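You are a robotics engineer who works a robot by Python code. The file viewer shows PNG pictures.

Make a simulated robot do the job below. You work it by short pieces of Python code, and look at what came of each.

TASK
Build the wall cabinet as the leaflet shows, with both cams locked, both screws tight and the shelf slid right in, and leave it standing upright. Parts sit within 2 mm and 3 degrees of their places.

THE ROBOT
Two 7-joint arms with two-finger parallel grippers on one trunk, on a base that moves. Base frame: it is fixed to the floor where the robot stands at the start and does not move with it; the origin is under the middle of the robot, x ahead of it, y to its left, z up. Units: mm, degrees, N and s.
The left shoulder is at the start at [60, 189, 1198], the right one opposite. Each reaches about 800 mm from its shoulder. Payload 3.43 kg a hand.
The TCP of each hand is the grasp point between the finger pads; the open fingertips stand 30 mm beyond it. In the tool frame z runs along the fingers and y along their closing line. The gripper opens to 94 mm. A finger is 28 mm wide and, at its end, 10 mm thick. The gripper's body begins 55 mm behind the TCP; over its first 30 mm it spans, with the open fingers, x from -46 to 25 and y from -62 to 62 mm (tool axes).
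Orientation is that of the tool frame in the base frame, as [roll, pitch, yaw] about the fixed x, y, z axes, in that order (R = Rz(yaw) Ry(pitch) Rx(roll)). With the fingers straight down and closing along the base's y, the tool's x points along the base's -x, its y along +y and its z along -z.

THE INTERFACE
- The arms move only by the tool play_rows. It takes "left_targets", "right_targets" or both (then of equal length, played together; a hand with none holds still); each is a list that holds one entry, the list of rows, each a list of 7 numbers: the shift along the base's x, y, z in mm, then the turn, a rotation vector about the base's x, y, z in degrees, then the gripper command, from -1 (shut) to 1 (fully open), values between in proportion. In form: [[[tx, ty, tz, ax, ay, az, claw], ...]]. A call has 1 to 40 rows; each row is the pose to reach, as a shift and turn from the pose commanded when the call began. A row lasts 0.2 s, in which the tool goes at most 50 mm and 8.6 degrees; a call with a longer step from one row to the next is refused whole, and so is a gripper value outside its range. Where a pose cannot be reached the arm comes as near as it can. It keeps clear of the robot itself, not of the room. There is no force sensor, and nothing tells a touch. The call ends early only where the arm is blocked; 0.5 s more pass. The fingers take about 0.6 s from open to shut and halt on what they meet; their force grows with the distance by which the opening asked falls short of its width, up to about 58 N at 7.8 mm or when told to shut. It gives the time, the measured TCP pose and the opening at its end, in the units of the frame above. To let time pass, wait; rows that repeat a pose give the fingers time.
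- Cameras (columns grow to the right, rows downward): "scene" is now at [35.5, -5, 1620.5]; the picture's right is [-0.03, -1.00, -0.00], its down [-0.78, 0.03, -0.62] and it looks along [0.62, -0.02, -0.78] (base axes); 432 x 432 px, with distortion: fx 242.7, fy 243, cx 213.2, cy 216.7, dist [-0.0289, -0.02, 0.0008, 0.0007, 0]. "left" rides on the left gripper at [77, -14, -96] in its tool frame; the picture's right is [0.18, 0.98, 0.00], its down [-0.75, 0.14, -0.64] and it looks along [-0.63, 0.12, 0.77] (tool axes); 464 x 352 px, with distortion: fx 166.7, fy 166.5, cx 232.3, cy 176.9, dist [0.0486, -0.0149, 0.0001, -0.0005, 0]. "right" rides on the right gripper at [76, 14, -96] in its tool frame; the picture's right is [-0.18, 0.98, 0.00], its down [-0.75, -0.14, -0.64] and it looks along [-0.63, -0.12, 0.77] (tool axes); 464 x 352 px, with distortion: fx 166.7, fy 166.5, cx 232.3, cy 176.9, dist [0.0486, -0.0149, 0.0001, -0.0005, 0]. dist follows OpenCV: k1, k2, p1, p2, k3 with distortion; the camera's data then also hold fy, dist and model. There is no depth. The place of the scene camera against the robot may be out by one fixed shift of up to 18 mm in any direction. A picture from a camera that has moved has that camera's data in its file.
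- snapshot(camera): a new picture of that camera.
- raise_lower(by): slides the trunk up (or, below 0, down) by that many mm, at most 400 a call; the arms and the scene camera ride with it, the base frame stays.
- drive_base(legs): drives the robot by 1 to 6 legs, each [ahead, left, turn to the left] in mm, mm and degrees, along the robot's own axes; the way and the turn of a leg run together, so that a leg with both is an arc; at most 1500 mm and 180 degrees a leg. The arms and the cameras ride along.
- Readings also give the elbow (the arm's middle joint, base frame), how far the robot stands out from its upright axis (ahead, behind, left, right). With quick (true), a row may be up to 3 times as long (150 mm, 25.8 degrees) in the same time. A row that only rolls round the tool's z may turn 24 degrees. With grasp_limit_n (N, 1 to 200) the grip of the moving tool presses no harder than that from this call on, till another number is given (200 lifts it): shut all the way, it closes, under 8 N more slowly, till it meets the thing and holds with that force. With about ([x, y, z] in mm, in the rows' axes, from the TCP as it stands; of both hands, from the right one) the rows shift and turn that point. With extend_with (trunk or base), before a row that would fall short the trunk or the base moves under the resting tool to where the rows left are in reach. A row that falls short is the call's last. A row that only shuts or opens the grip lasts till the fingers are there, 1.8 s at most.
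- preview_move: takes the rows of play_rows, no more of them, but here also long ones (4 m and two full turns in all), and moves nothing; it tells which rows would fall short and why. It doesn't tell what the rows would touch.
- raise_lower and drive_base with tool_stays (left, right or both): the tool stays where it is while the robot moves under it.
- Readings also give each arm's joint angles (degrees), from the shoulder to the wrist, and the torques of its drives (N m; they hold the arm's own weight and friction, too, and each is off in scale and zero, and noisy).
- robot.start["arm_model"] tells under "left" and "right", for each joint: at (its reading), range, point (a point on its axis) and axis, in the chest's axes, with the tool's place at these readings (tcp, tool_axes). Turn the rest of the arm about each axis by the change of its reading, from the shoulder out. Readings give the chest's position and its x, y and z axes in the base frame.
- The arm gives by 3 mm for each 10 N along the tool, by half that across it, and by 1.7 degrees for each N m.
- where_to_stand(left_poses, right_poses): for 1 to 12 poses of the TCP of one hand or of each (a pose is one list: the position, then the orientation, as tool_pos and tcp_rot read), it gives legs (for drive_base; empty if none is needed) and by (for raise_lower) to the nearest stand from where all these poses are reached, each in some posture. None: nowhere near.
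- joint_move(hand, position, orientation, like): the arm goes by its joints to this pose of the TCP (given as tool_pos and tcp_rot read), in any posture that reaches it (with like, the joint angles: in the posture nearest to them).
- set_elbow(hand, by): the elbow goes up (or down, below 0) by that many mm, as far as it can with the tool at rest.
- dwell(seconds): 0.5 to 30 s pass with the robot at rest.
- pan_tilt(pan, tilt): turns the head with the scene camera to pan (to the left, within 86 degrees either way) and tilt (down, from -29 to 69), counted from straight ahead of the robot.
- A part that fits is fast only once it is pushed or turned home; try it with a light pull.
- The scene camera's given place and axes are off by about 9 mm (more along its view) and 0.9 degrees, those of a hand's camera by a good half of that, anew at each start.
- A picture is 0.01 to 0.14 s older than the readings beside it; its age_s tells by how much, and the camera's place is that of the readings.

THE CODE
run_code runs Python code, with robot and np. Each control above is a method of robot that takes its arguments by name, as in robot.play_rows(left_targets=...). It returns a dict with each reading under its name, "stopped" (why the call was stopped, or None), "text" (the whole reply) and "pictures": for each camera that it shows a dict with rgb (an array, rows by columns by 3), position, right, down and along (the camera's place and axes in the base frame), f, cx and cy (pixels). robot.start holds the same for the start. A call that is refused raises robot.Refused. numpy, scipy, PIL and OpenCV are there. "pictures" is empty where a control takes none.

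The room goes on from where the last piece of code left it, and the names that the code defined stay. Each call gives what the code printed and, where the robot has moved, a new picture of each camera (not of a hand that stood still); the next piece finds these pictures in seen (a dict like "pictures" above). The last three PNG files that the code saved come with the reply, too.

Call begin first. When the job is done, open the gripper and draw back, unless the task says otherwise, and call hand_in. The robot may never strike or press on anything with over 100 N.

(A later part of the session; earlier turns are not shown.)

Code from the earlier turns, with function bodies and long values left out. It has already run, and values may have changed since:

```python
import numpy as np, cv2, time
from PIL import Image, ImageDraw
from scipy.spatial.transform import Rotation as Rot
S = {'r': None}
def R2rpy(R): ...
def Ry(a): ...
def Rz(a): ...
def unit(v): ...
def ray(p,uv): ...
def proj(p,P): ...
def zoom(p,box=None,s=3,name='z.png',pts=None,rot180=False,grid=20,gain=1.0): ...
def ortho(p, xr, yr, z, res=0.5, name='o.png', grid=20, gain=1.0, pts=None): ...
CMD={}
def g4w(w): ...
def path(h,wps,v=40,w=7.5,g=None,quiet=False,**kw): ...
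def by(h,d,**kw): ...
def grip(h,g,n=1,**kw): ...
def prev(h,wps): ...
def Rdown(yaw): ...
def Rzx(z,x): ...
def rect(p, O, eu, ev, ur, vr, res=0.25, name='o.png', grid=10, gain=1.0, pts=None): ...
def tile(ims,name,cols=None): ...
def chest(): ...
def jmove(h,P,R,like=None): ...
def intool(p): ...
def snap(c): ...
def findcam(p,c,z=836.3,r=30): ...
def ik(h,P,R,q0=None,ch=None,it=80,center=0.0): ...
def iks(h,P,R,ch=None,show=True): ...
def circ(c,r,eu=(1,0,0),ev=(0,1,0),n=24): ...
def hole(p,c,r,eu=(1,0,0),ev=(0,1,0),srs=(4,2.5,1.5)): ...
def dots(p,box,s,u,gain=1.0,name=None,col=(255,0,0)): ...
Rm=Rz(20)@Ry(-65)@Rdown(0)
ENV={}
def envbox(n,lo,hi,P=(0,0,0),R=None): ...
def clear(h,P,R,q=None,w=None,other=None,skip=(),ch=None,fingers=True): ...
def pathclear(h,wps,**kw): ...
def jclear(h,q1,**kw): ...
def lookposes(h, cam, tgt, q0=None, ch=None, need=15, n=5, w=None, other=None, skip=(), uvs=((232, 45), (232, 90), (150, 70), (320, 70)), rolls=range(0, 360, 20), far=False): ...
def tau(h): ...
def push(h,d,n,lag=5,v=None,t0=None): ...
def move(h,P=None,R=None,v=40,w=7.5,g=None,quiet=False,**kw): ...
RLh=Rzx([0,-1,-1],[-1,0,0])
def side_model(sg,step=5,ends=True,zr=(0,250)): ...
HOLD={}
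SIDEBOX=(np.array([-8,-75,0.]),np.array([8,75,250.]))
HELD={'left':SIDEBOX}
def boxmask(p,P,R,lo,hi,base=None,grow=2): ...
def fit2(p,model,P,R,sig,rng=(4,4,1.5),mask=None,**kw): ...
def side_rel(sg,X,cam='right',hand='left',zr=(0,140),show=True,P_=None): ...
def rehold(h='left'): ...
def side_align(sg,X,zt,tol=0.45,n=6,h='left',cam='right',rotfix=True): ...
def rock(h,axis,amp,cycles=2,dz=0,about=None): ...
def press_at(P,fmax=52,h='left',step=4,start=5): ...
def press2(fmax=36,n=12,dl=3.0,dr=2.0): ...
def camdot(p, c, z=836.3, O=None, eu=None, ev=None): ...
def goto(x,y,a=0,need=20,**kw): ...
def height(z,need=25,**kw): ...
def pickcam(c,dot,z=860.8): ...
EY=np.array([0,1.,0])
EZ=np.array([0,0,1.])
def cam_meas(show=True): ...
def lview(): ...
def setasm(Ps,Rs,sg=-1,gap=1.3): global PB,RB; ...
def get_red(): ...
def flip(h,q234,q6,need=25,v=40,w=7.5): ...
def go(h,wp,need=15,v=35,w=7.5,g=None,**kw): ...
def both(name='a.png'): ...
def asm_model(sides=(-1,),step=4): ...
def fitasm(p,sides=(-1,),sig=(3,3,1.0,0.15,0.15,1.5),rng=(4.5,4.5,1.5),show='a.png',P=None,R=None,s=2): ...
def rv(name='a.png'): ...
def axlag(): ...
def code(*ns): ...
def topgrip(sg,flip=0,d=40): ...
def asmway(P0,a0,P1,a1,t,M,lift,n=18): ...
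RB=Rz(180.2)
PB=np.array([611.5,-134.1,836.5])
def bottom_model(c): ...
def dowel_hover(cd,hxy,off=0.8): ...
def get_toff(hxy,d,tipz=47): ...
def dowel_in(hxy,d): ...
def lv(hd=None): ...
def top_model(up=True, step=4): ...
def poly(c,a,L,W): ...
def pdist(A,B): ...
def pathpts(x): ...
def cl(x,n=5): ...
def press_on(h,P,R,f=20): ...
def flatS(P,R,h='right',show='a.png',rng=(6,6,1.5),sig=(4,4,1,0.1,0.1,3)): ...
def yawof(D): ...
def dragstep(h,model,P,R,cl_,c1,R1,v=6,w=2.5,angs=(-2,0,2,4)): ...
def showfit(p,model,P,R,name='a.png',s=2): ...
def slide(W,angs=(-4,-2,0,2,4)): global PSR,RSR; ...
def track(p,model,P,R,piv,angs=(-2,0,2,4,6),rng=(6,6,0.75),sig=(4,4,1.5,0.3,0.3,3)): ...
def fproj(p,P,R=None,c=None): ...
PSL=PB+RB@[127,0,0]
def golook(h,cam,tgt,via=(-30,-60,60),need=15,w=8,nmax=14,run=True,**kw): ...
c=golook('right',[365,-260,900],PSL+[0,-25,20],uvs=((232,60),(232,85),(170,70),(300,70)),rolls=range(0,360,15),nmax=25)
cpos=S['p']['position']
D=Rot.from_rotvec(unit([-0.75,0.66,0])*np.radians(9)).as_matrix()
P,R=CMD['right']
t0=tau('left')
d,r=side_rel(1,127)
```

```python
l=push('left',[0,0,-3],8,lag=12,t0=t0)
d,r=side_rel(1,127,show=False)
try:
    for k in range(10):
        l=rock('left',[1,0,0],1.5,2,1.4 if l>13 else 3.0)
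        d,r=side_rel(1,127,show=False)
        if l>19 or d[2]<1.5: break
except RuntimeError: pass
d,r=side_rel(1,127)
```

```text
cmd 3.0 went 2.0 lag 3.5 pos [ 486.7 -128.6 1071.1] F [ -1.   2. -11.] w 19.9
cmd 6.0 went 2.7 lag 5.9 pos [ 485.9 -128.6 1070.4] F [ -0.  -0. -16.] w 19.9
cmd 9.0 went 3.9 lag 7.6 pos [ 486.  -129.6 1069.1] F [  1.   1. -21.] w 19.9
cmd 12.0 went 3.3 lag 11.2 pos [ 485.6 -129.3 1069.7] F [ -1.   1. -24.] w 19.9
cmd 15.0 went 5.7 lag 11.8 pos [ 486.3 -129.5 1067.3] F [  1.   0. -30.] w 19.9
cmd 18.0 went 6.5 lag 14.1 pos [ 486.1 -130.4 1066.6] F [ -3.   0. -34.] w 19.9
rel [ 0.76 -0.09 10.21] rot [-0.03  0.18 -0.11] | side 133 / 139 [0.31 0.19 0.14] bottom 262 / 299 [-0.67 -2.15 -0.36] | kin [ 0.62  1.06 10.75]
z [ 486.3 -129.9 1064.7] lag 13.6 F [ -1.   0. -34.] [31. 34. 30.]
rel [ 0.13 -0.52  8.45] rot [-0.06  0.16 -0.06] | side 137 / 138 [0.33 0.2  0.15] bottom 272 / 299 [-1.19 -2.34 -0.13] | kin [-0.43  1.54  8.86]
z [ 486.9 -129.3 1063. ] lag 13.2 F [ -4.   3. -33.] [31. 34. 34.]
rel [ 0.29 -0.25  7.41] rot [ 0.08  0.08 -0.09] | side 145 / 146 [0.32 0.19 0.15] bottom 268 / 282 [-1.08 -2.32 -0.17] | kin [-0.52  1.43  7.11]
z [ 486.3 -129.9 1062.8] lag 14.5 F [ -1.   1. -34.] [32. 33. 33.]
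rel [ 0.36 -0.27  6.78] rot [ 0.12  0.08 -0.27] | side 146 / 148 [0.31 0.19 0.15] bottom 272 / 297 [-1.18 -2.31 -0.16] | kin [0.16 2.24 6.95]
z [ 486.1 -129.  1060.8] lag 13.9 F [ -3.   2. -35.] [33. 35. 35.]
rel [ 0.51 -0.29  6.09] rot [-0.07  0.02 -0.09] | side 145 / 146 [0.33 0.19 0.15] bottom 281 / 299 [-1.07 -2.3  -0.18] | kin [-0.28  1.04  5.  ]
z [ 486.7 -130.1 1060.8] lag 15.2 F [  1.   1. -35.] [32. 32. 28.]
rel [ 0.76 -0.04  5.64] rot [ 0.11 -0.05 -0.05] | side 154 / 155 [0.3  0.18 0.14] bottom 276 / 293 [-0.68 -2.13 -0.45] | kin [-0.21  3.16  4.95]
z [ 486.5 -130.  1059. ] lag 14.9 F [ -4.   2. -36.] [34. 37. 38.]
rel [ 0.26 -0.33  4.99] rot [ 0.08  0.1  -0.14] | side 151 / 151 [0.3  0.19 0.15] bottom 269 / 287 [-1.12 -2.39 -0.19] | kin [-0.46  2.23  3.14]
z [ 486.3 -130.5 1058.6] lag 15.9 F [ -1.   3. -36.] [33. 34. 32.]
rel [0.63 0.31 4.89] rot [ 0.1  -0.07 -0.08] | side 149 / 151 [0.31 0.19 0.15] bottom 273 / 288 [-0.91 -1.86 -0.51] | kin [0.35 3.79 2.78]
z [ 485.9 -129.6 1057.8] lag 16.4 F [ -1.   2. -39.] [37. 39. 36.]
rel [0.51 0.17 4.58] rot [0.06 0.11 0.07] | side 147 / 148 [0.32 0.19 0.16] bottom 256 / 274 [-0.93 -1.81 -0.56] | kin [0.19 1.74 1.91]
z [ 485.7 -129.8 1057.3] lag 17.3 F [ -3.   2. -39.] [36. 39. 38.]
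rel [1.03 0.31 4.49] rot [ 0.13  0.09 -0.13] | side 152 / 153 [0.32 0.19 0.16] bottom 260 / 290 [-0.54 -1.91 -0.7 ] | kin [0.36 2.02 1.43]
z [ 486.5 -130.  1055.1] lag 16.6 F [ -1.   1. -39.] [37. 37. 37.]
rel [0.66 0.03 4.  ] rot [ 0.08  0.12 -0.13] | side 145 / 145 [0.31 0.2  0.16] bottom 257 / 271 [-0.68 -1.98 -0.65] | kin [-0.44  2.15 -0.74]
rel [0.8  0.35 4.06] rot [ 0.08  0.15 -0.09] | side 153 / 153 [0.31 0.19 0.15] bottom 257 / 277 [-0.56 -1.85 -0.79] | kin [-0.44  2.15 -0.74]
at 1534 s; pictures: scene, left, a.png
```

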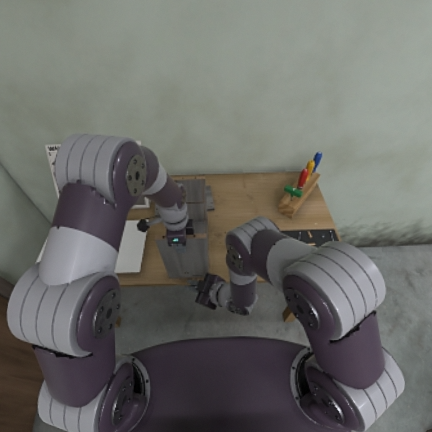

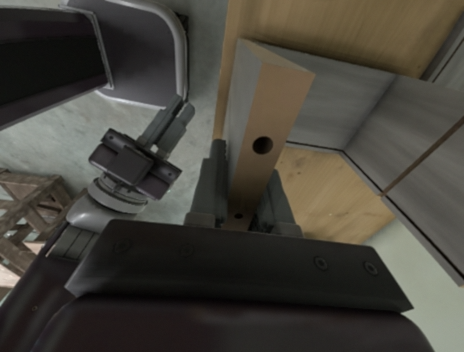

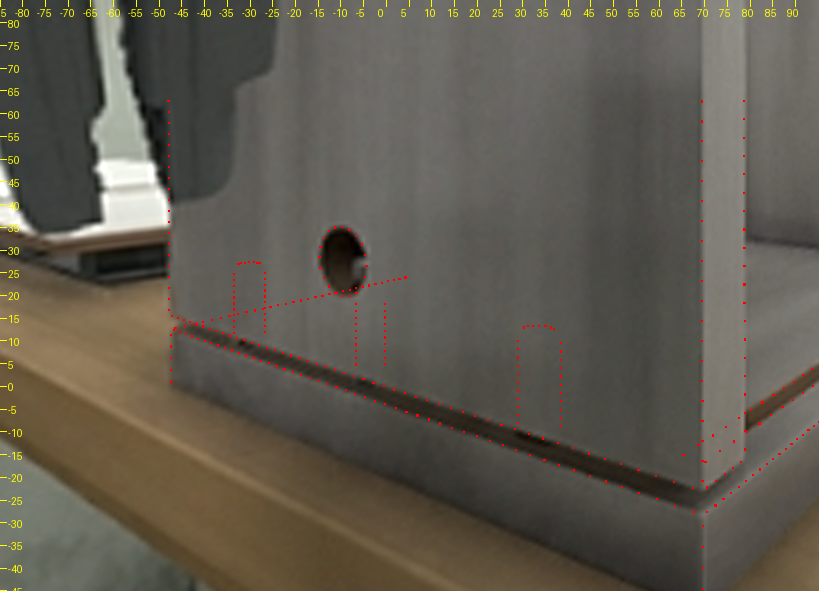

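```python
by('left',[0,0,15],v=5,quiet=True); grip('left',g4w(44),3,quiet=True); by('left',[0,0,80],v=15,quiet=True); HELD.pop('left')
envbox('sR',(119,-75,0),(135,75,252),PB,RB); ENV.pop('pins',None)
grip('left',-1,3,quiet=True)
def gapR(show=False):
    p=snap('right'); g=S.get('gap',4.0)
    P2,R2,i2=fit2(p,side_model(1,3,zr=(-1,140)),PB+RB@[127,0,g],RB,(1.5,1.5,1.5,0.3,0.3,0.3),(3.75,3.75,3))
    P1,R1,i1=fit2(p,bottom_model,PB,RB,(1.5,1.5,0.7,0.1,0.1,0.3),(3.75,3.75,1.5),boxmask(p,P2,R2,*SIDEBOX,grow=0))
    d=R1.T@(P2-P1)-[127,0,0]; r=np.degrees(Rot.from_matrix(R1.T@R2).as_rotvec()); print('gap',d,r); S['gap']=d[2]
    if show: rect(p,P2+R2@[8,0,0],R2[:,1],R2[:,2],(-85,85),(-22,40),0.16,'a.png',10,1.4)
    return d[2]
for Y in (-45,45,-45,45):
    press_at(PB+RB@[127,Y,250+S.get('gap',4.0)]); gapR()
gapR(True)
```

```text
[(np.float64(1118.4), 0), (np.float64(1117.8), 9), (np.float64(1117.8), 16), (np.float64(1117.8), 25), (np.float64(1117.4), 33), (np.float64(1117.6), 44)]
gap [ 0.36 -0.29  3.69] [ 0.1  -0.09 -0.02]
!! stopped in row 2 (left hand): the arm was blocked; the commanded pose is now the measured one []
t=1552.0 left: pos [ 490.1 -182.6 1116.9] err [0. 0. 0.] rerr [0. 0. 0.] w 0.3 q [-21.  25.  18.  96.  -1.  41. -69.] 
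[(np.float64(1118.7), 3), (np.float64(1117.3), 10), (np.float64(1117.3), 18), (np.float64(1117.3), 26), (np.float64(1116.2), 34), (np.float64(1117.2), 44)]
gap [ 0.59 -0.14  3.42] [-0.25 -0.11 -0.13]
[(np.float64(1118.2), 3), (np.float64(1117.6), 10), (np.float64(1117.8), 23), (np.float64(1117.0), 30), (np.float64(1116.1), 39), (np.float64(1116.5), 48)]
gap [ 0.21 -0.25  3.04] [-0.07 -0.05  0.  ]
[(np.float64(1117.0), 7), (np.float64(1117.0), 14), (np.float64(1117.0), 21), (np.float64(1117.3), 32), (np.float64(1117.2), 41), (np.float64(1116.0), 48)]
gap [0.97 0.62 3.26] [-0.17 -0.09  0.14]
gap [0.94 0.54 3.26] [-0.17 -0.09  0.09]
at 1567 s; pictures: scene, left, a.png
```

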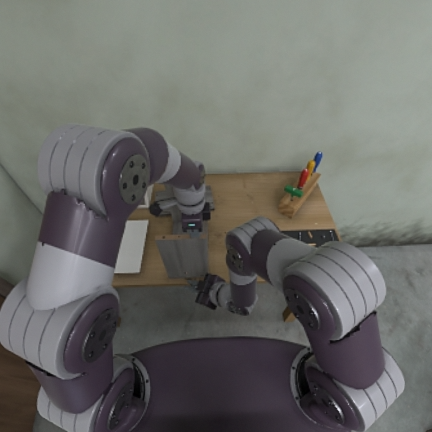

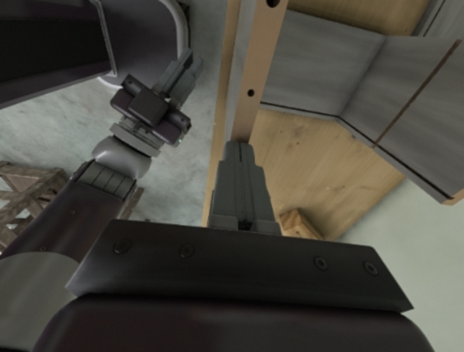

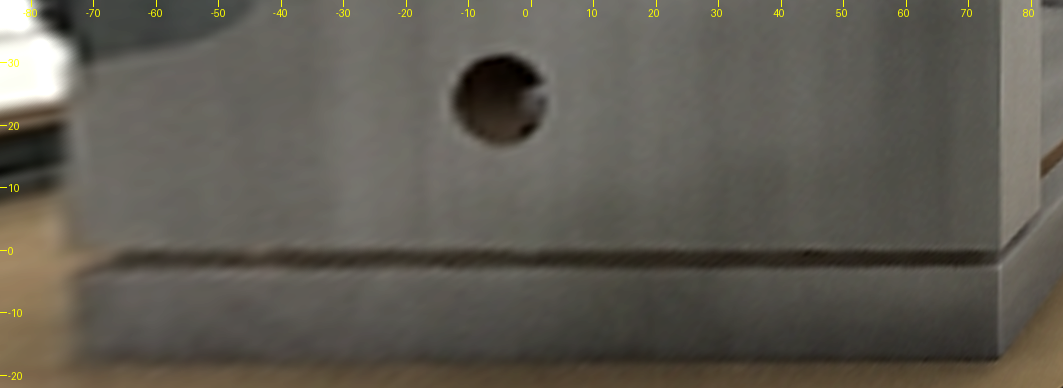

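```python
PSL=PB+RB@[127,0,0]
move('left',PSL+[0,40,253+28+6],Rdown(-90),v=15,quiet=True)
Rp=Rzx([0.25,1,0],[0,0,-1]); Pp=PSL+[-3,-75+2,253+14]; Rq=Rzx([0.5,1,-0.3],[0.3,0,-1])
wp=[(CMD['right'][0]+[-5,-100,25],None),([440,-300,990],Rq),(Pp+[-15,-60,15],Rp),(Pp+[0,0,6],Rp)]
c=pathclear('right',wp[:3],w=0); t=prev('right',wp); print(c,t,clear('right',*wp[-1],None,0,skip=('sR',))); assert c[0][0]>12 and t.startswith('every')
path('right',wp,g=-1,v=30)
press2(fmax=41,n=18)
```

```text
((33.1, 'sR'), 'ikerr', 0.0, 'margin', 22, array([  9.,  29.,  57.,  86., -85., -89.,   8.])) every row is in reach (65.0, 'hand')
t=1572.2 right: pos [ 483.9 -208.8 1107.3] err [ 0.9 -1.7 -2.2] rerr [0.3 0.1 0. ] w 0.1 q [ -2.  33.  55.  83. -74. -88.   9.] 
L z 1118.1 F -2 | R z 1105.0 F 4
L z 1118.1 F 5 | R z 1103.7 F 5
L z 1117.6 F 9 | R z 1101.7 F 4
L z 1117.6 F 16 | R z 1101.0 F 9
L z 1117.6 F 24 | R z 1101.0 F 12
L z 1117.5 F 25 | R z 1100.7 F 18
L z 1117.2 F 31 | R z 1100.1 F 25
L z 1117.0 F 37 | R z 1100.3 F 33
L z 1116.0 F 43 | R z 1099.4 F 36
L z 1115.7 F 42 | R z 1099.8 F 41
at 1581 s; pictures: scene, right, left
```

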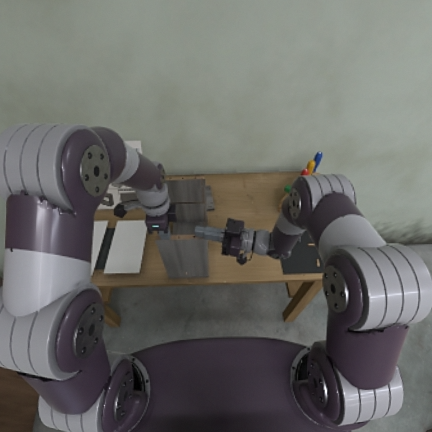

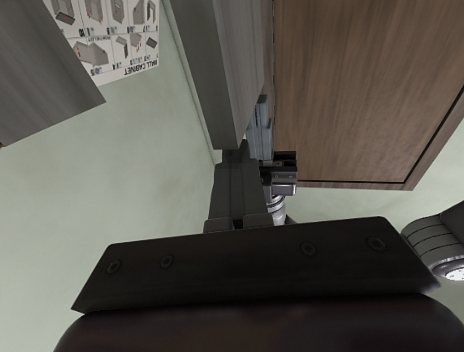

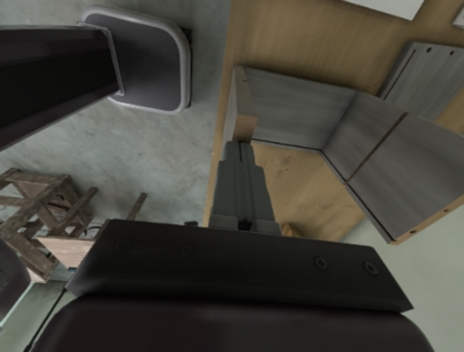

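```python
path('right',[(Pp+[-15,-60,15],Rp),([440,-300,990],Rq)],v=30,quiet=True)
c=golook('right',[380,-175,850],PSL+[0,-5,5],via=(-20,-70,30),need=12,w=0,uvs=((232,50),(232,75),(170,70),(300,70)),rolls=range(0,360,15),nmax=30)
S['gap']=1.3; gapR(True)
```

```text
no pose of 0
gap [2.09 0.05 2.46] [-0.12  0.09 -0.29]
at 1583 s; pictures: scene, right, a.png
```

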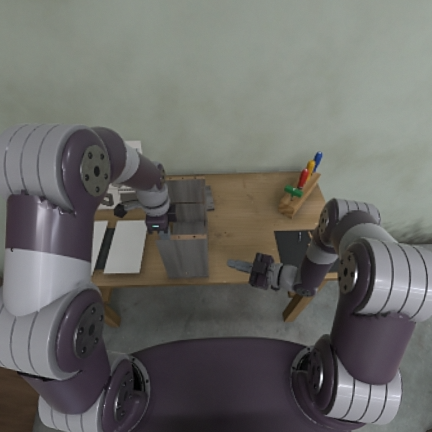

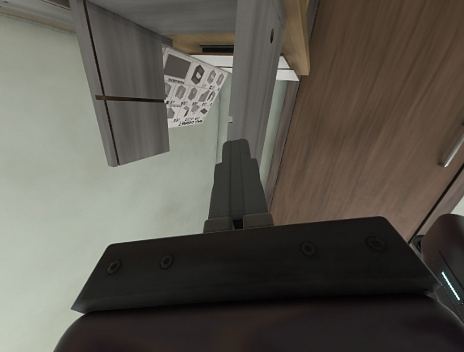

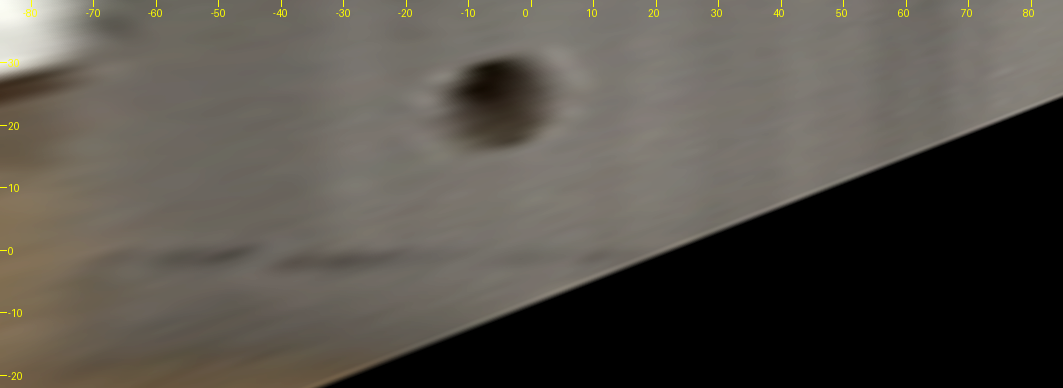

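```python
by('left',[0,0,25],quiet=True); move('left',[440,20,1170],Rdown(0),quiet=True)
go('right',[([500,-400,1100],Rm)])
q=ik('right',np.array([480,-470,1120.]),Rdown(0),[0,10,20,115,0,35,0])[0]; c=jclear('right',q); print(c); assert c[0]>30
jmove('right',[480,-470,1120],Rdown(0),q)
goto(170,-400); height(1200)
move('right',[628,-691,900],Rdown(0),g=g4w(34),quiet=True)
p=snap('right'); c=findcam(p,(636,-691),r=16); c3,rr,e=hole(p,np.r_[c,836.3],7.4,srs=(2,1.5)); dot=camdot(p,c); print(c,c3,rr,dot)
ortho(p,(596,676),(-745,-630),836.3,0.15,'a.png',10)
```

```text
(72.7, 'sR') margin 25 [ 12.   7.  59. 112. -32. -64.   1.] 
t=1589.5 right: pos [ 500.5 -401.4 1097.8] err [ 0.5 -1.4 -2.2] rerr [ 0.1 -0.2 -0. ] w 0.1 q [ 12.   7.  59. 112. -33. -64.   1.] 
(161.1, 'sR')
t=1591.8 right: pos [ 480.4 -469.7 1120.8] err [0.4 0.3 0.8] rerr [ 0.1 -0.2  0.1] w 0.1 q [  8.  17.  23. 101.   0.  38.  -8.] 
base [ 174.2 -404.2    0.8] None [] L [ 561. -147. 1168.] R [ 605. -639. 1122.]
chest [ 176. -403. 1201.] None [] L [ 563. -150. 1100.] R [ 607. -641. 1054.]
[ 636.07 -690.89] [ 636.13 -690.81  836.3 ] 7.523384813037405 46.0
at 1597 s; pictures: scene, right, left, a.png
```

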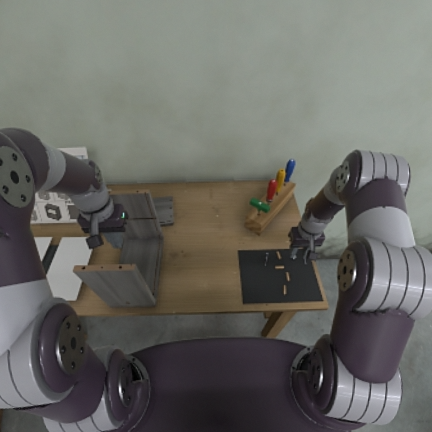

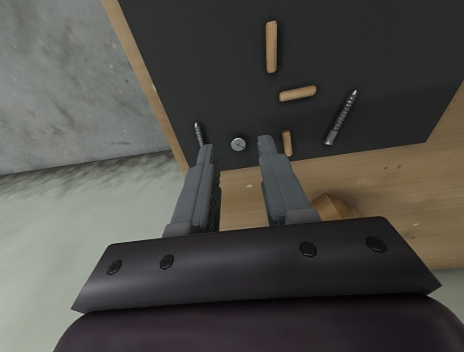

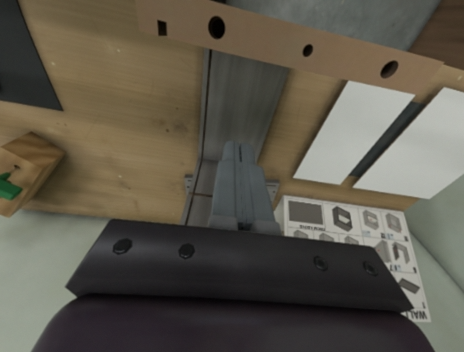

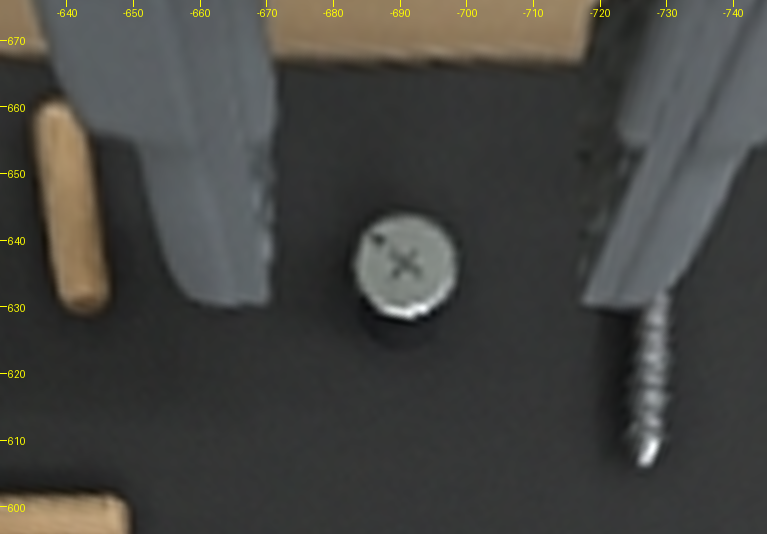

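```python
by('left',[0,0,35],quiet=True); move('left',[540,-20,1135],quiet=True); move('left',[500,40,1120],quiet=True)
Rc=Rdown(46-180); print(clear('right',np.r_[c3[:2],860.8],Rc,None,26,skip=('mat','table')))
move('right',np.r_[c3[:2],910],Rdown(-67),quiet=True); move('right',None,Rc,quiet=True)
p=snap('right'); c=findcam(p,c3[:2],r=16); c3,rr,e=hole(p,np.r_[c,836.3],7.4,srs=(2,1.5)); dot=camdot(p,c3[:2]); print(c3,rr,dot)
CAMF=pickcam(c3,45.5); print(CAMF,S['r']['right_grip_width'])
p=snap('right'); q=intool(p)
dots(q,(212,130,262,180),9,fproj(q,np.r_[circ([CAMF[0],0,CAMF[2]],7.5)[0],circ([CAMF[0],0,CAMF[2]+12],7.5)[0]]),1.8,'a.png')
```

```text
(-3.5, 'tools')
[ 636.05 -690.81  836.3 ] 7.243547446358817 52.0
[-0.56 -0.34 -0.35]
t=1608.7 right: pos [ 637.2 -689.7  861.3] err [-0.5 -0.3 -1.4] rerr [-0.2 -0.1  0. ] w 12.2 q [ 14.  48.  30.  81.  -0.  21. 121.] 
[-0.76  0.14 24.74] 12.2
at 1610 s; pictures: scene, right, left, a.png
```

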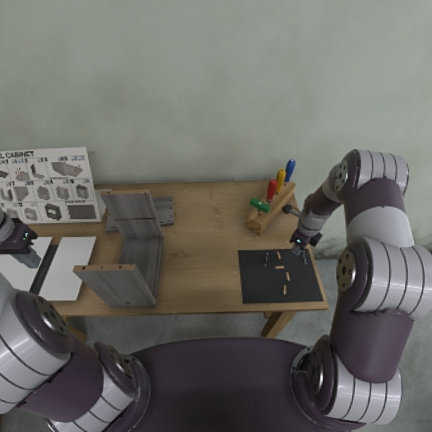

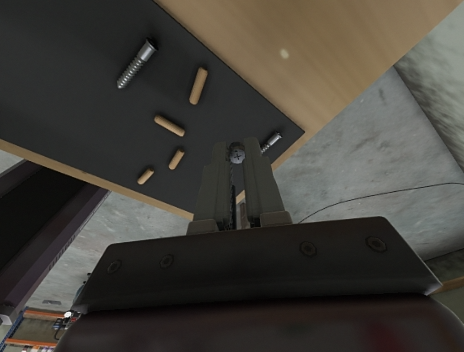

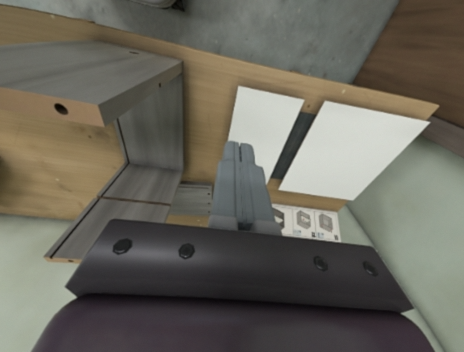

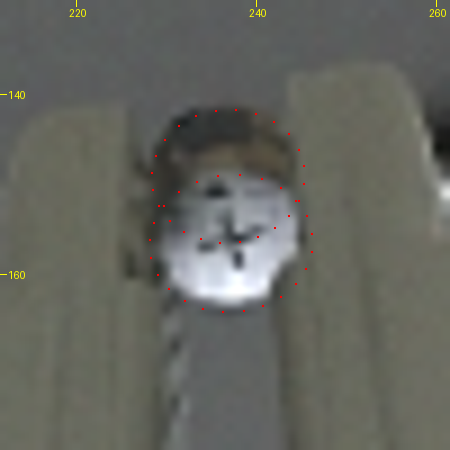

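```python
move('right',[560,-640,1000],Rdown(-67),quiet=True); move('right',[540,-600,1080],Rdown(0),quiet=True)
move('left',[490,40,1130],quiet=True)
goto(-60,-400); goto(-60,-190); height(1170)
move('right',chest()[0]+[400,-190,-130],Rdown(0),quiet=True)
flip('right',[12,54,112],-64)
PLh=np.array([531,-78,863.]); o=iks('left',PLh,RLh)
q2=ik('left',PLh+[-50,170,130],RLh,o[0])[0]; c_=jclear('left',q2); print(np.round(q2),c_); assert c_[0]>50
jmove('left',PLh+[-50,170,130],RLh,q2)
wp=[(PLh+[5,60,50],None),(PLh+[0,0,8],None)]; c_=pathclear('left',wp,skip=('bottom',)); print(c_); assert c_[0][0]>5
path('left',wp,v=20)
RC=Rzx(-RB[:,0],[0,0,-1]); CH=PB+RB@[135,-5,25.5]
go('right',[([390,-300,900],RC),(CH-[37+50,0,0],RC)],v=30); move('right',CH-[37+15,0,0],v=10)
S['gap']=1.5; gapR(True)
pl=snap('left'); u=proj(pl,CH-[10,0,0])[0]; zoom(pl,(u[0]-45,u[1]-40,u[0]+45,u[1]+40),6,'b.png',gain=1.4)
```

```text
base [ -52.7 -396.8    0.4] None [] L [ 268.   47. 1127.] R [ 317. -596. 1080.]
base [ -59.6 -190.9    0.5] None [] L [ 260.  256. 1129.] R [ 306. -387. 1080.]
chest [ -57. -190. 1169.] None [] L [ 258.  254. 1099.] R [ 305. -387. 1050.]
(120.7, 'sR') every row is in reach
t=1623.6 right: pos [ 428.8 -378.  1005.2] err [ 1.4  1.3 -0. ] rerr [ 0.1 -0.1  0.2] w 12.2 q [  0.  11.  57. 110.   0. -63.  -0.] 
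   [   7.   80.    6.   49. -129.  -64.  141.] margin 31 zmin 958
[  26.   61.    6.   61. -140.  -79.  136.] (108.7, 'white')
t=1627.4 left: pos [481.9  93.2 992.6] err [ 0.9  1.2 -0.4] rerr [-0.   0.1  0.1] w 0.2 q [  26.   62.    3.   62. -140.  -80.  136.] 
((9.4, 'sR'), 'ikerr', 0.0, 'margin', 25, array([   7.,   79.,    5.,   51., -129.,  -64.,  141.]))
t=1630.3 left: pos [529.7 -79.1 870.7] err [-1.3 -1.1 -0.3] rerr [-0.   0.2  0.1] w 0.2 q [   7.   78.    5.   52. -129.  -64.  141.] 
(45.2, 'table') margin 11 [-53.  63.  59.  55.  54. -88.  -3.] 
t=1633.0 right: pos [ 391.1 -128.   861.6] err [ 0.   1.1 -0.4] rerr [-0.   0.   0.2] w 12.2 q [-54.  62.  58.  56.  54. -88.  -3.] 
t=1634.1 right: pos [ 427.3 -128.1  860.9] err [ 1.2  1.  -1.1] rerr [-0.2  0.1 -0. ] w 12.2 q [-49.  65.  55.  53.  49. -86.  -5.] 
gap [0.99 0.11 0.57] [-0.23  0.19  0.07]
at 1634 s; pictures: scene, right, left, a.png, b.png
```

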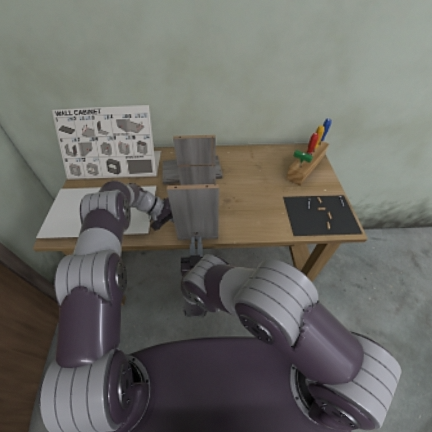

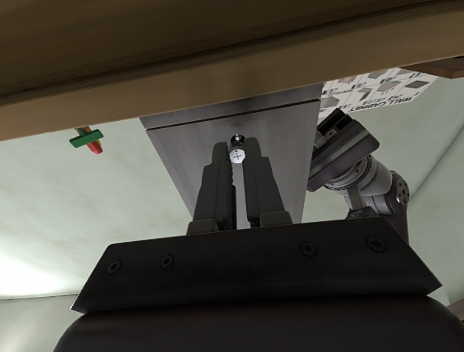

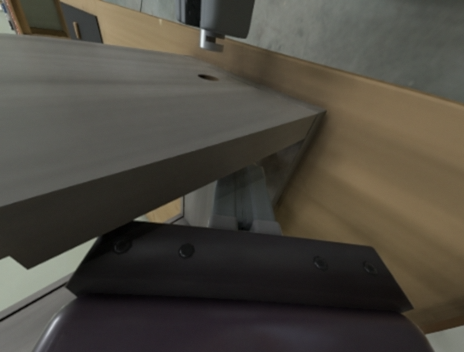

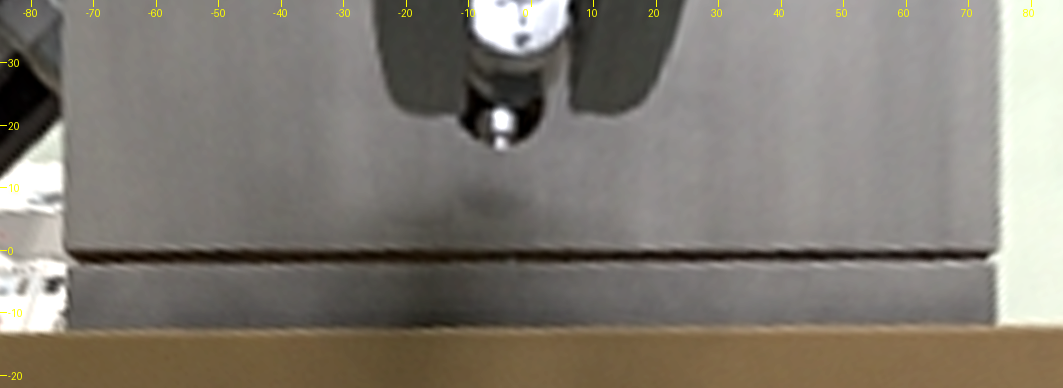

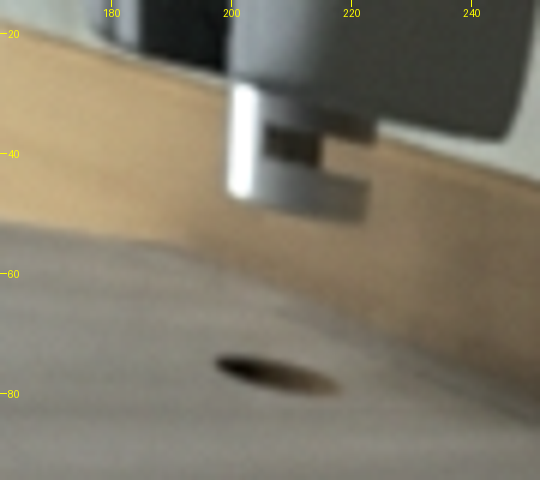

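```python
push('left',[0,0,-3],8,lag=7.5)
SG=1; pr=snap('right'); P2,R2,i2=fit2(pr,side_model(1,3,zr=(-1,250)),PB+RB@[127,0,1.7],RB,(1.5,1.5,1.5,0.3,0.3,0.5),(3.75,3.75,3)); print(P2,R2rpy(R2),i2)
PSW=P2.copy(); RSW=R2.copy(); CH=P2+R2@[8,-5,24]
pl=snap('left'); u=proj(pl,CH)[0]; dots(pl,(u[0]-45,u[1]-50,u[0]+45,u[1]+30),8,proj(pl,circ(CH,7.5,EY,EZ)[0]),1.4,'b.png'); print(u)
```

```text
cmd 3.0 went 3.2 lag -0.4 pos [530.5 -77.8 867.6] F [ 2. -1. -1.] w 0.2
cmd 6.0 went 5.2 lag 0.6 pos [530.7 -77.2 865.6] F [-0. -1.  0.] w 0.2
cmd 9.0 went 6.5 lag 2.4 pos [530.5 -76.9 864.4] F [ 4. -0. -6.] w 0.2
cmd 12.0 went 7.1 lag 4.8 pos [531.3 -76.7 863.8] F [  5.   1. -12.] w 0.2
cmd 15.0 went 6.9 lag 8.0 pos [530.6 -76.4 864. ] F [  8.  -0. -20.] w 0.2
[ 485.19 -132.9   836.85] [ -0.29   0.18 179.93] {'n': 156, 'inl': 137, 'med': 0.12, 'sd': array([0.19, 0.19, 0.1 , 0.09, 0.19, 0.26])}
[199.61  70.96]
at 1638 s; pictures: scene, right, left, b.png
```

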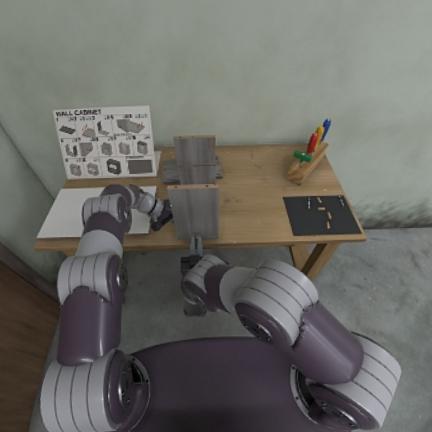

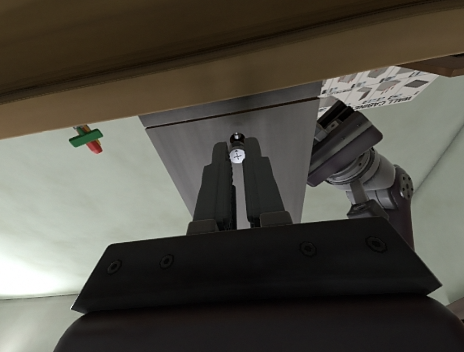

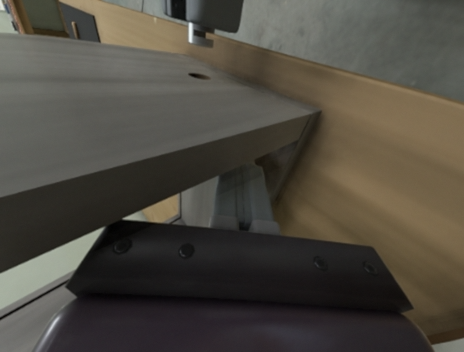

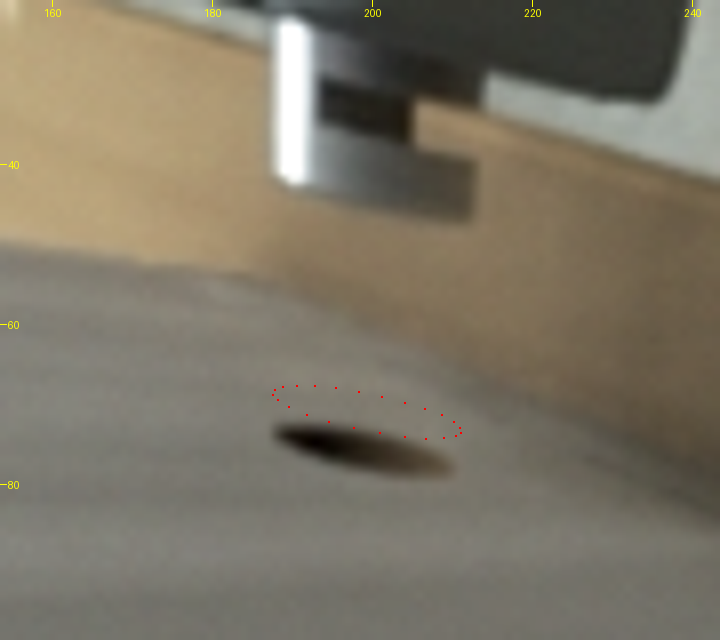

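```python
S['pl0']=pl; dist=np.linalg.norm(CH-pl['position']); S['chl']=pl['position']+ray(pl,[(199.0,75.7)])[0]*dist; print(S['chl']-CH)
CAMF=np.array([0.0,0,24.4])
d=cam_meas(); Image.open('a.png').save('b.png')
by('right',[-d[0]-5,-0.7*d[1],-0.7*d[2]],v=4,quiet=True); d=cam_meas()
```

```text
[2.62 0.23 0.49]
right cam [-15.02  -1.06   0.35] | left cam lateral 0.46 axial -16.09 e [ 0.    0.59 -0.81] -> dy -1.06 dz -1.35 0.18
right cam [-3.16 -1.5   0.75] | left cam lateral -0.12 axial -2.23 e [ 0.    0.59 -0.81] -> dy -1.5 dz -0.94 0.16
at 1640 s; pictures: scene, right, b.png, a.png
```

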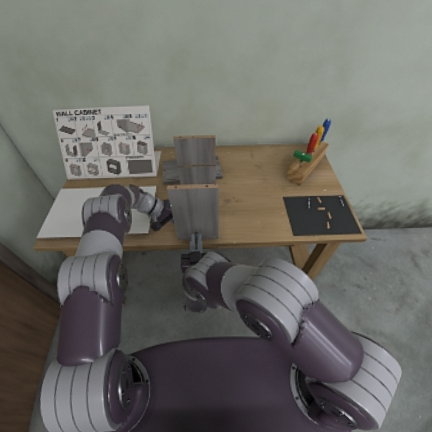

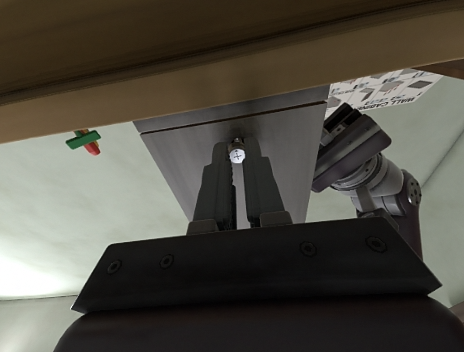

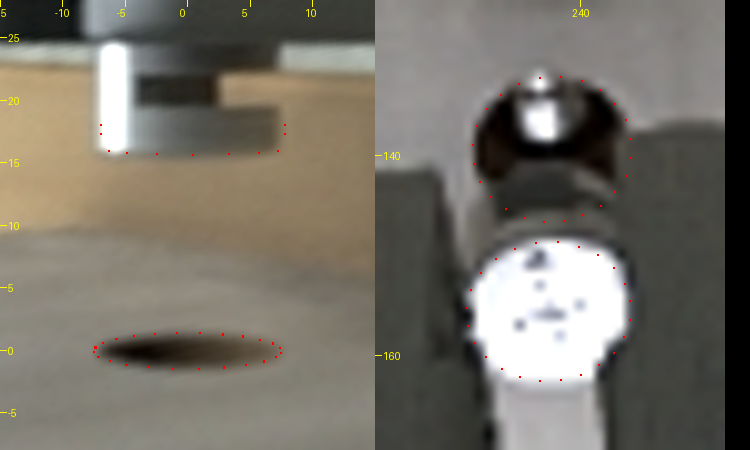

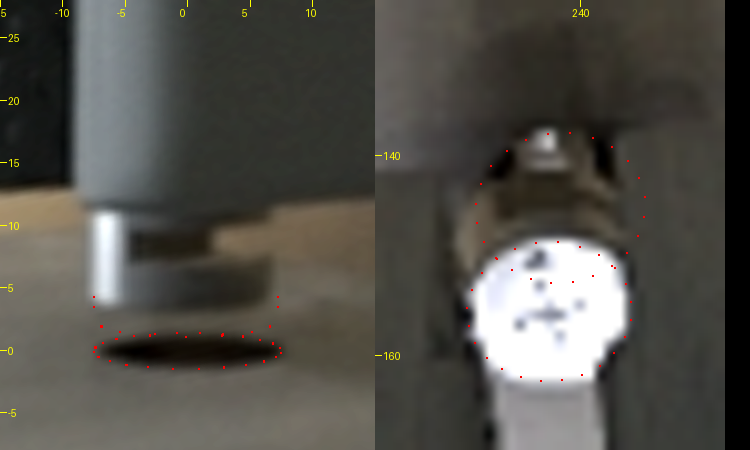

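```python
by('right',[0.5,0.9,0.2],v=1,quiet=True); d=cam_meas()
if abs(d[1])>0.6: by('right',[0,-0.5*d[1],0],v=1,quiet=True); d=cam_meas()
```

```text
right cam [-1.69 -0.13  0.11] | left cam lateral 0.47 axial -0.03 e [ 0.   0.6 -0.8] -> dy -0.13 dz -0.67 0.04
at 1640 s; pictures: scene, a.png
```

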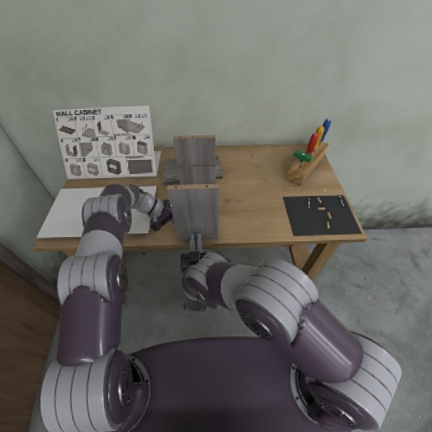

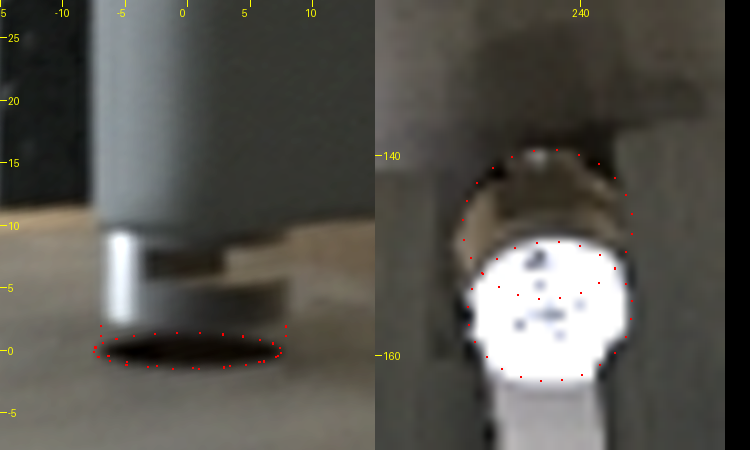

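```python
by('right',[0,0,0.7],v=1,quiet=True); d=cam_meas(); Image.open('a.png').save('b.png')
push('right',[1.5,0,0],8,lag=2.2)
lview().save('c.png')
```

```text
right cam [-1.77  0.68  0.74] | left cam lateral 0.73 axial -0.25 e [ 0.   0.6 -0.8] -> dy 0.68 dz -0.41 0.04
cmd 1.5 went 1.5 lag -1.0 pos [ 440.2 -128.3  862.8] F [ 1.  2. -4.] w 12.2
cmd 3.0 went 2.9 lag -0.9 pos [ 441.5 -129.2  863.2] F [ 1. -1. -1.] w 12.2
cmd 4.5 went 4.7 lag -1.2 pos [ 443.4 -128.3  862.5] F [-0. -1.  2.] w 12.2
cmd 6.0 went 4.7 lag 0.4 pos [ 443.3 -128.5  862.6] F [-0. -0.  3.] w 12.2
cmd 7.5 went 5.0 lag 1.5 pos [ 443.7 -128.2  862.8] F [1. 1. 1.] w 12.2
cmd 9.0 went 7.4 lag 0.6 pos [ 446.1 -128.6  862. ] F [ 3.  2. -4.] w 12.2
cmd 10.5 went 10.1 lag -0.6 pos [ 448.7 -128.8  862.2] F [ 2.  2. -1.] w 12.2
cmd 12.0 went 10.4 lag 0.6 pos [ 449.1 -128.6  861.9] F [ 1. -1.  2.] w 12.2
at 1646 s; pictures: scene, right, a.png, b.png, c.png
```

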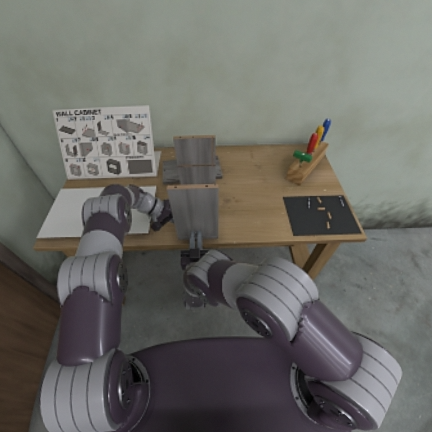

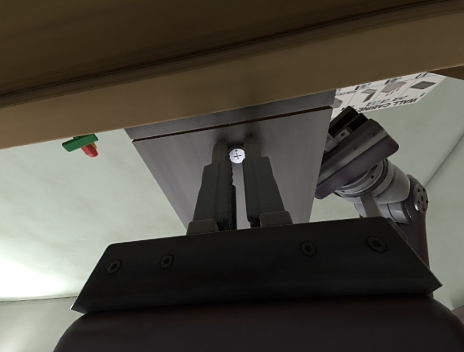

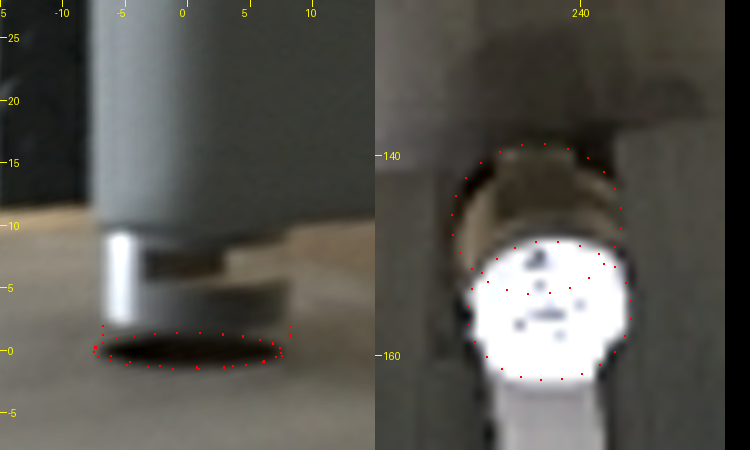

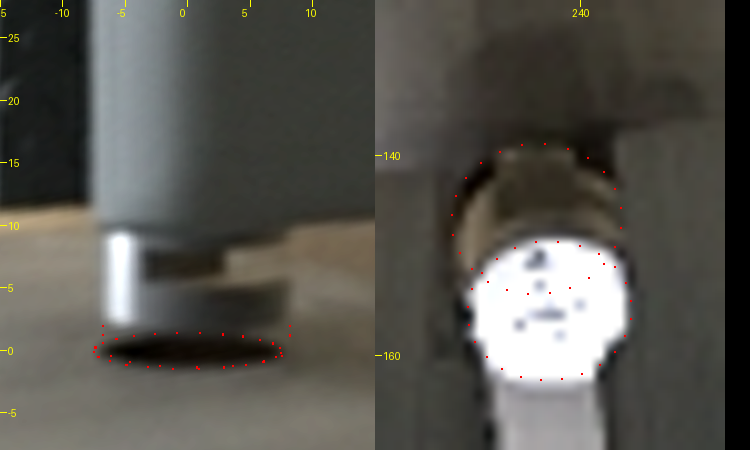

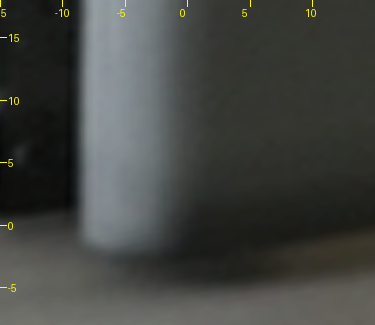

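```python
by('right',[-0.6,0,0],quiet=True); grip('right',g4w(26),3,quiet=True); by('right',[-22,0,0],v=8,quiet=True)
i1=lview()
grip('right',-1,3,quiet=True); by('right',[14,0,0],v=5,quiet=True)
push('right',[1.5,0,0],10,lag=3.2)
by('right',[-45,0,0],v=10,quiet=True); i2=lview()
grip('right',g4w(40),3,quiet=True)
pr=snap('right'); P2,R2,inf=fit2(pr,side_model(SG,3,zr=(-1,250)),PSW,RSW,(1.5,1.5,1.5,0.2,0.2,0.3),(3,3,3)); print(P2,R2rpy(R2))
i3=rect(pr,P2+R2@[8,-5,24],-EY,EZ,(-15,15),(-13,13),0.08,None,5,1.2); tile([i1,i2,i3],'c.png')
```

```text
cmd 1.5 went 1.6 lag -0.8 pos [ 443.4 -128.7  862.1] F [ 4.  2. -5.] w 0.0
cmd 3.0 went 2.3 lag 0.0 pos [ 444.  -128.4  861.2] F [ 2.  2. -4.] w 0.0
cmd 4.5 went 3.7 lag 0.1 pos [ 445.4 -128.3  862.7] F [ 1.  1. -2.] w 0.0
cmd 6.0 went 5.4 lag -0.1 pos [ 447.2 -128.2  861.8] F [ 4.  1. -5.] w 0.0
cmd 7.5 went 7.4 lag -0.6 pos [ 449.2 -128.8  862.2] F [ 2. -1.  2.] w 0.0
cmd 9.0 went 7.6 lag 0.7 pos [ 449.3 -128.8  862.5] F [10. -0. -6.] w 0.0
cmd 10.5 went 7.7 lag 2.2 pos [ 449.4 -128.9  862.5] F [12.  0. -6.] w 0.0
cmd 12.0 went 8.2 lag 3.1 pos [ 450.  -128.7  862.6] F [ 9. -1. -2.] w 0.0
cmd 13.5 went 9.4 lag 3.4 pos [ 451.2 -129.3  863.3] F [12. -1. -3.] w 0.0
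[ 486.57 -133.57  837.02] [ -0.22   0.33 179.98]
at 1658 s; pictures: scene, right, c.png
```

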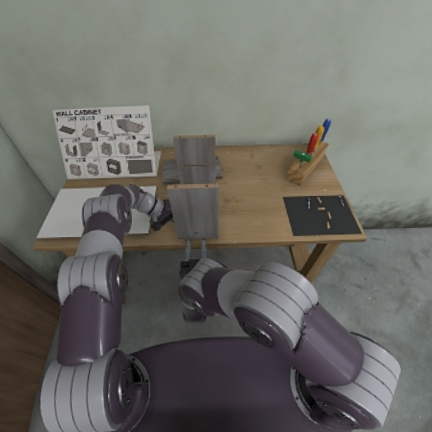

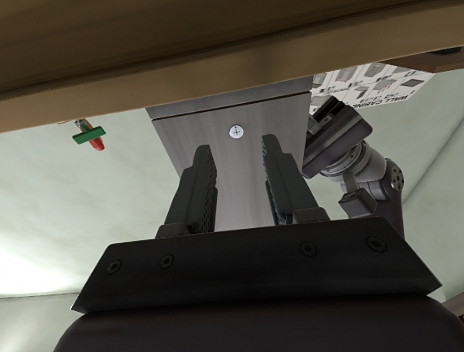

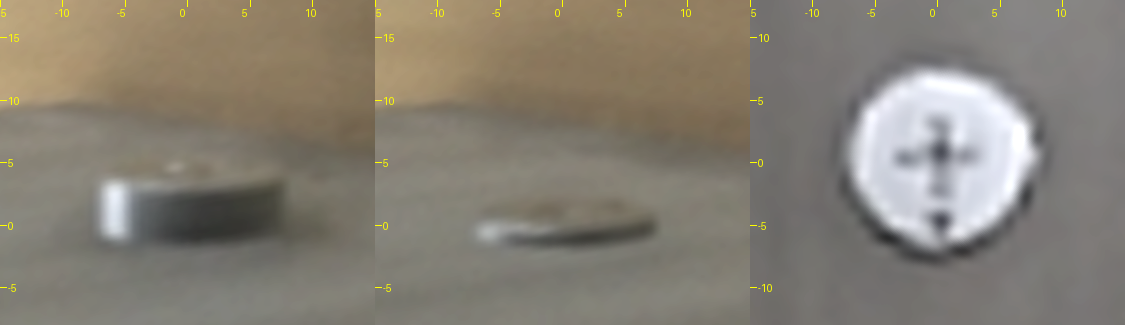

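```python
def setasm2(P,R):
    setasm(P+R@[-127,0,0],R)
setasm2(P2-R2@[127,0,0],Rz(yawof(R2)))
by('left',[6,0,18],v=6,quiet=True); by('left',[0,70,50],v=15,quiet=True); by('left',[-50,110,90],quiet=True)
q=ik('left',np.array([330,130,1080.]),Rdown(20),[30,10,20,120,0,35,0])[0]; c=jclear('left',q); print(c); assert c[0]>40
jmove('left',[330,130,1080.],Rdown(20),q)
go('right',[([390,-300,900],RC),(chest()[0]+[480,-190,-165],Ry(-62)@Rdown(0))])
flip('right',[10,20,115],35)
height(1400); move('left',chest()[0]+[380,330,-110],Rdown(20),quiet=True); move('right',chest()[0]+[380,-150,-160],Rdown(0),quiet=True)
goto(260,-400)
get_red()
HELD['right']=(np.array([-14,-14,-40.]),np.array([14,14,160.])); HOLD['right']=(np.zeros(3),np.eye(3))
pr=snap('right'); zoom(pr,(215,85,255,125),12,'a.png',grid=5)
```

```text
PB [ 613.57 -133.62  836.5 ] 179.97635663979042
(127.2, 'sR')
t=1665.6 left: pos [ 329.8  128.9 1080.4] err [-0.2 -1.1  0.4] rerr [ 0.4 -0.1 -0.1] w 0.2 q [ 21.  13.  13. 109.  -0.  45.  -1.] 
(38.6, 'table') margin 11 [  1.   8.  55. 112.  -1. -57.   0.] 
t=1668.8 right: pos [ 420.9 -379.4 1008.1] err [-2.1 -0.5  1.6] rerr [-0.1 -0.   0.2] w 39.9 q [  0.   8.  55. 112.  -0. -57.  -0.] 
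(128.4, 'sR') every row is in reach
t=1672.0 right: pos [ 320.8 -379.1 1040.7] err [-0.8 -0.4 -1.8] rerr [-0.  -0.2  0.2] w 39.9 q [  0.   6.  26. 112.  -0.  36.   0.] 
chest [ -56. -190. 1396.] None [] L [ 330.  129. 1307.] R [ 320. -378. 1269.]
base [ 265.3 -405.2    0. ] None [] L [ 650.  -76. 1287.] R [ 648. -556. 1237.]
top [ 839.48 -621.92 1019.  ] [ 0.02 -0.01 -1.  ]
[ 0.1   0.48 -0.04]
t=1688.3 right: pos [ 840.9 -619.9  984.8] err [-1.   1.1 -1.1] rerr [-0.1  0.1 -0.2] w 26.5 q [ 3. 81. 13. 46. -1. 39. 39.] 
t=1692.1 right: pos [ 838.1 -620.  1146.4] err [-2.6  0.   0.5] rerr [-0.2  0.  -0.2] w 26.5 q [ 3. 54. 16. 64. -1. 46. 39.]
at 1692 s; pictures: scene, right, left, a.png
```

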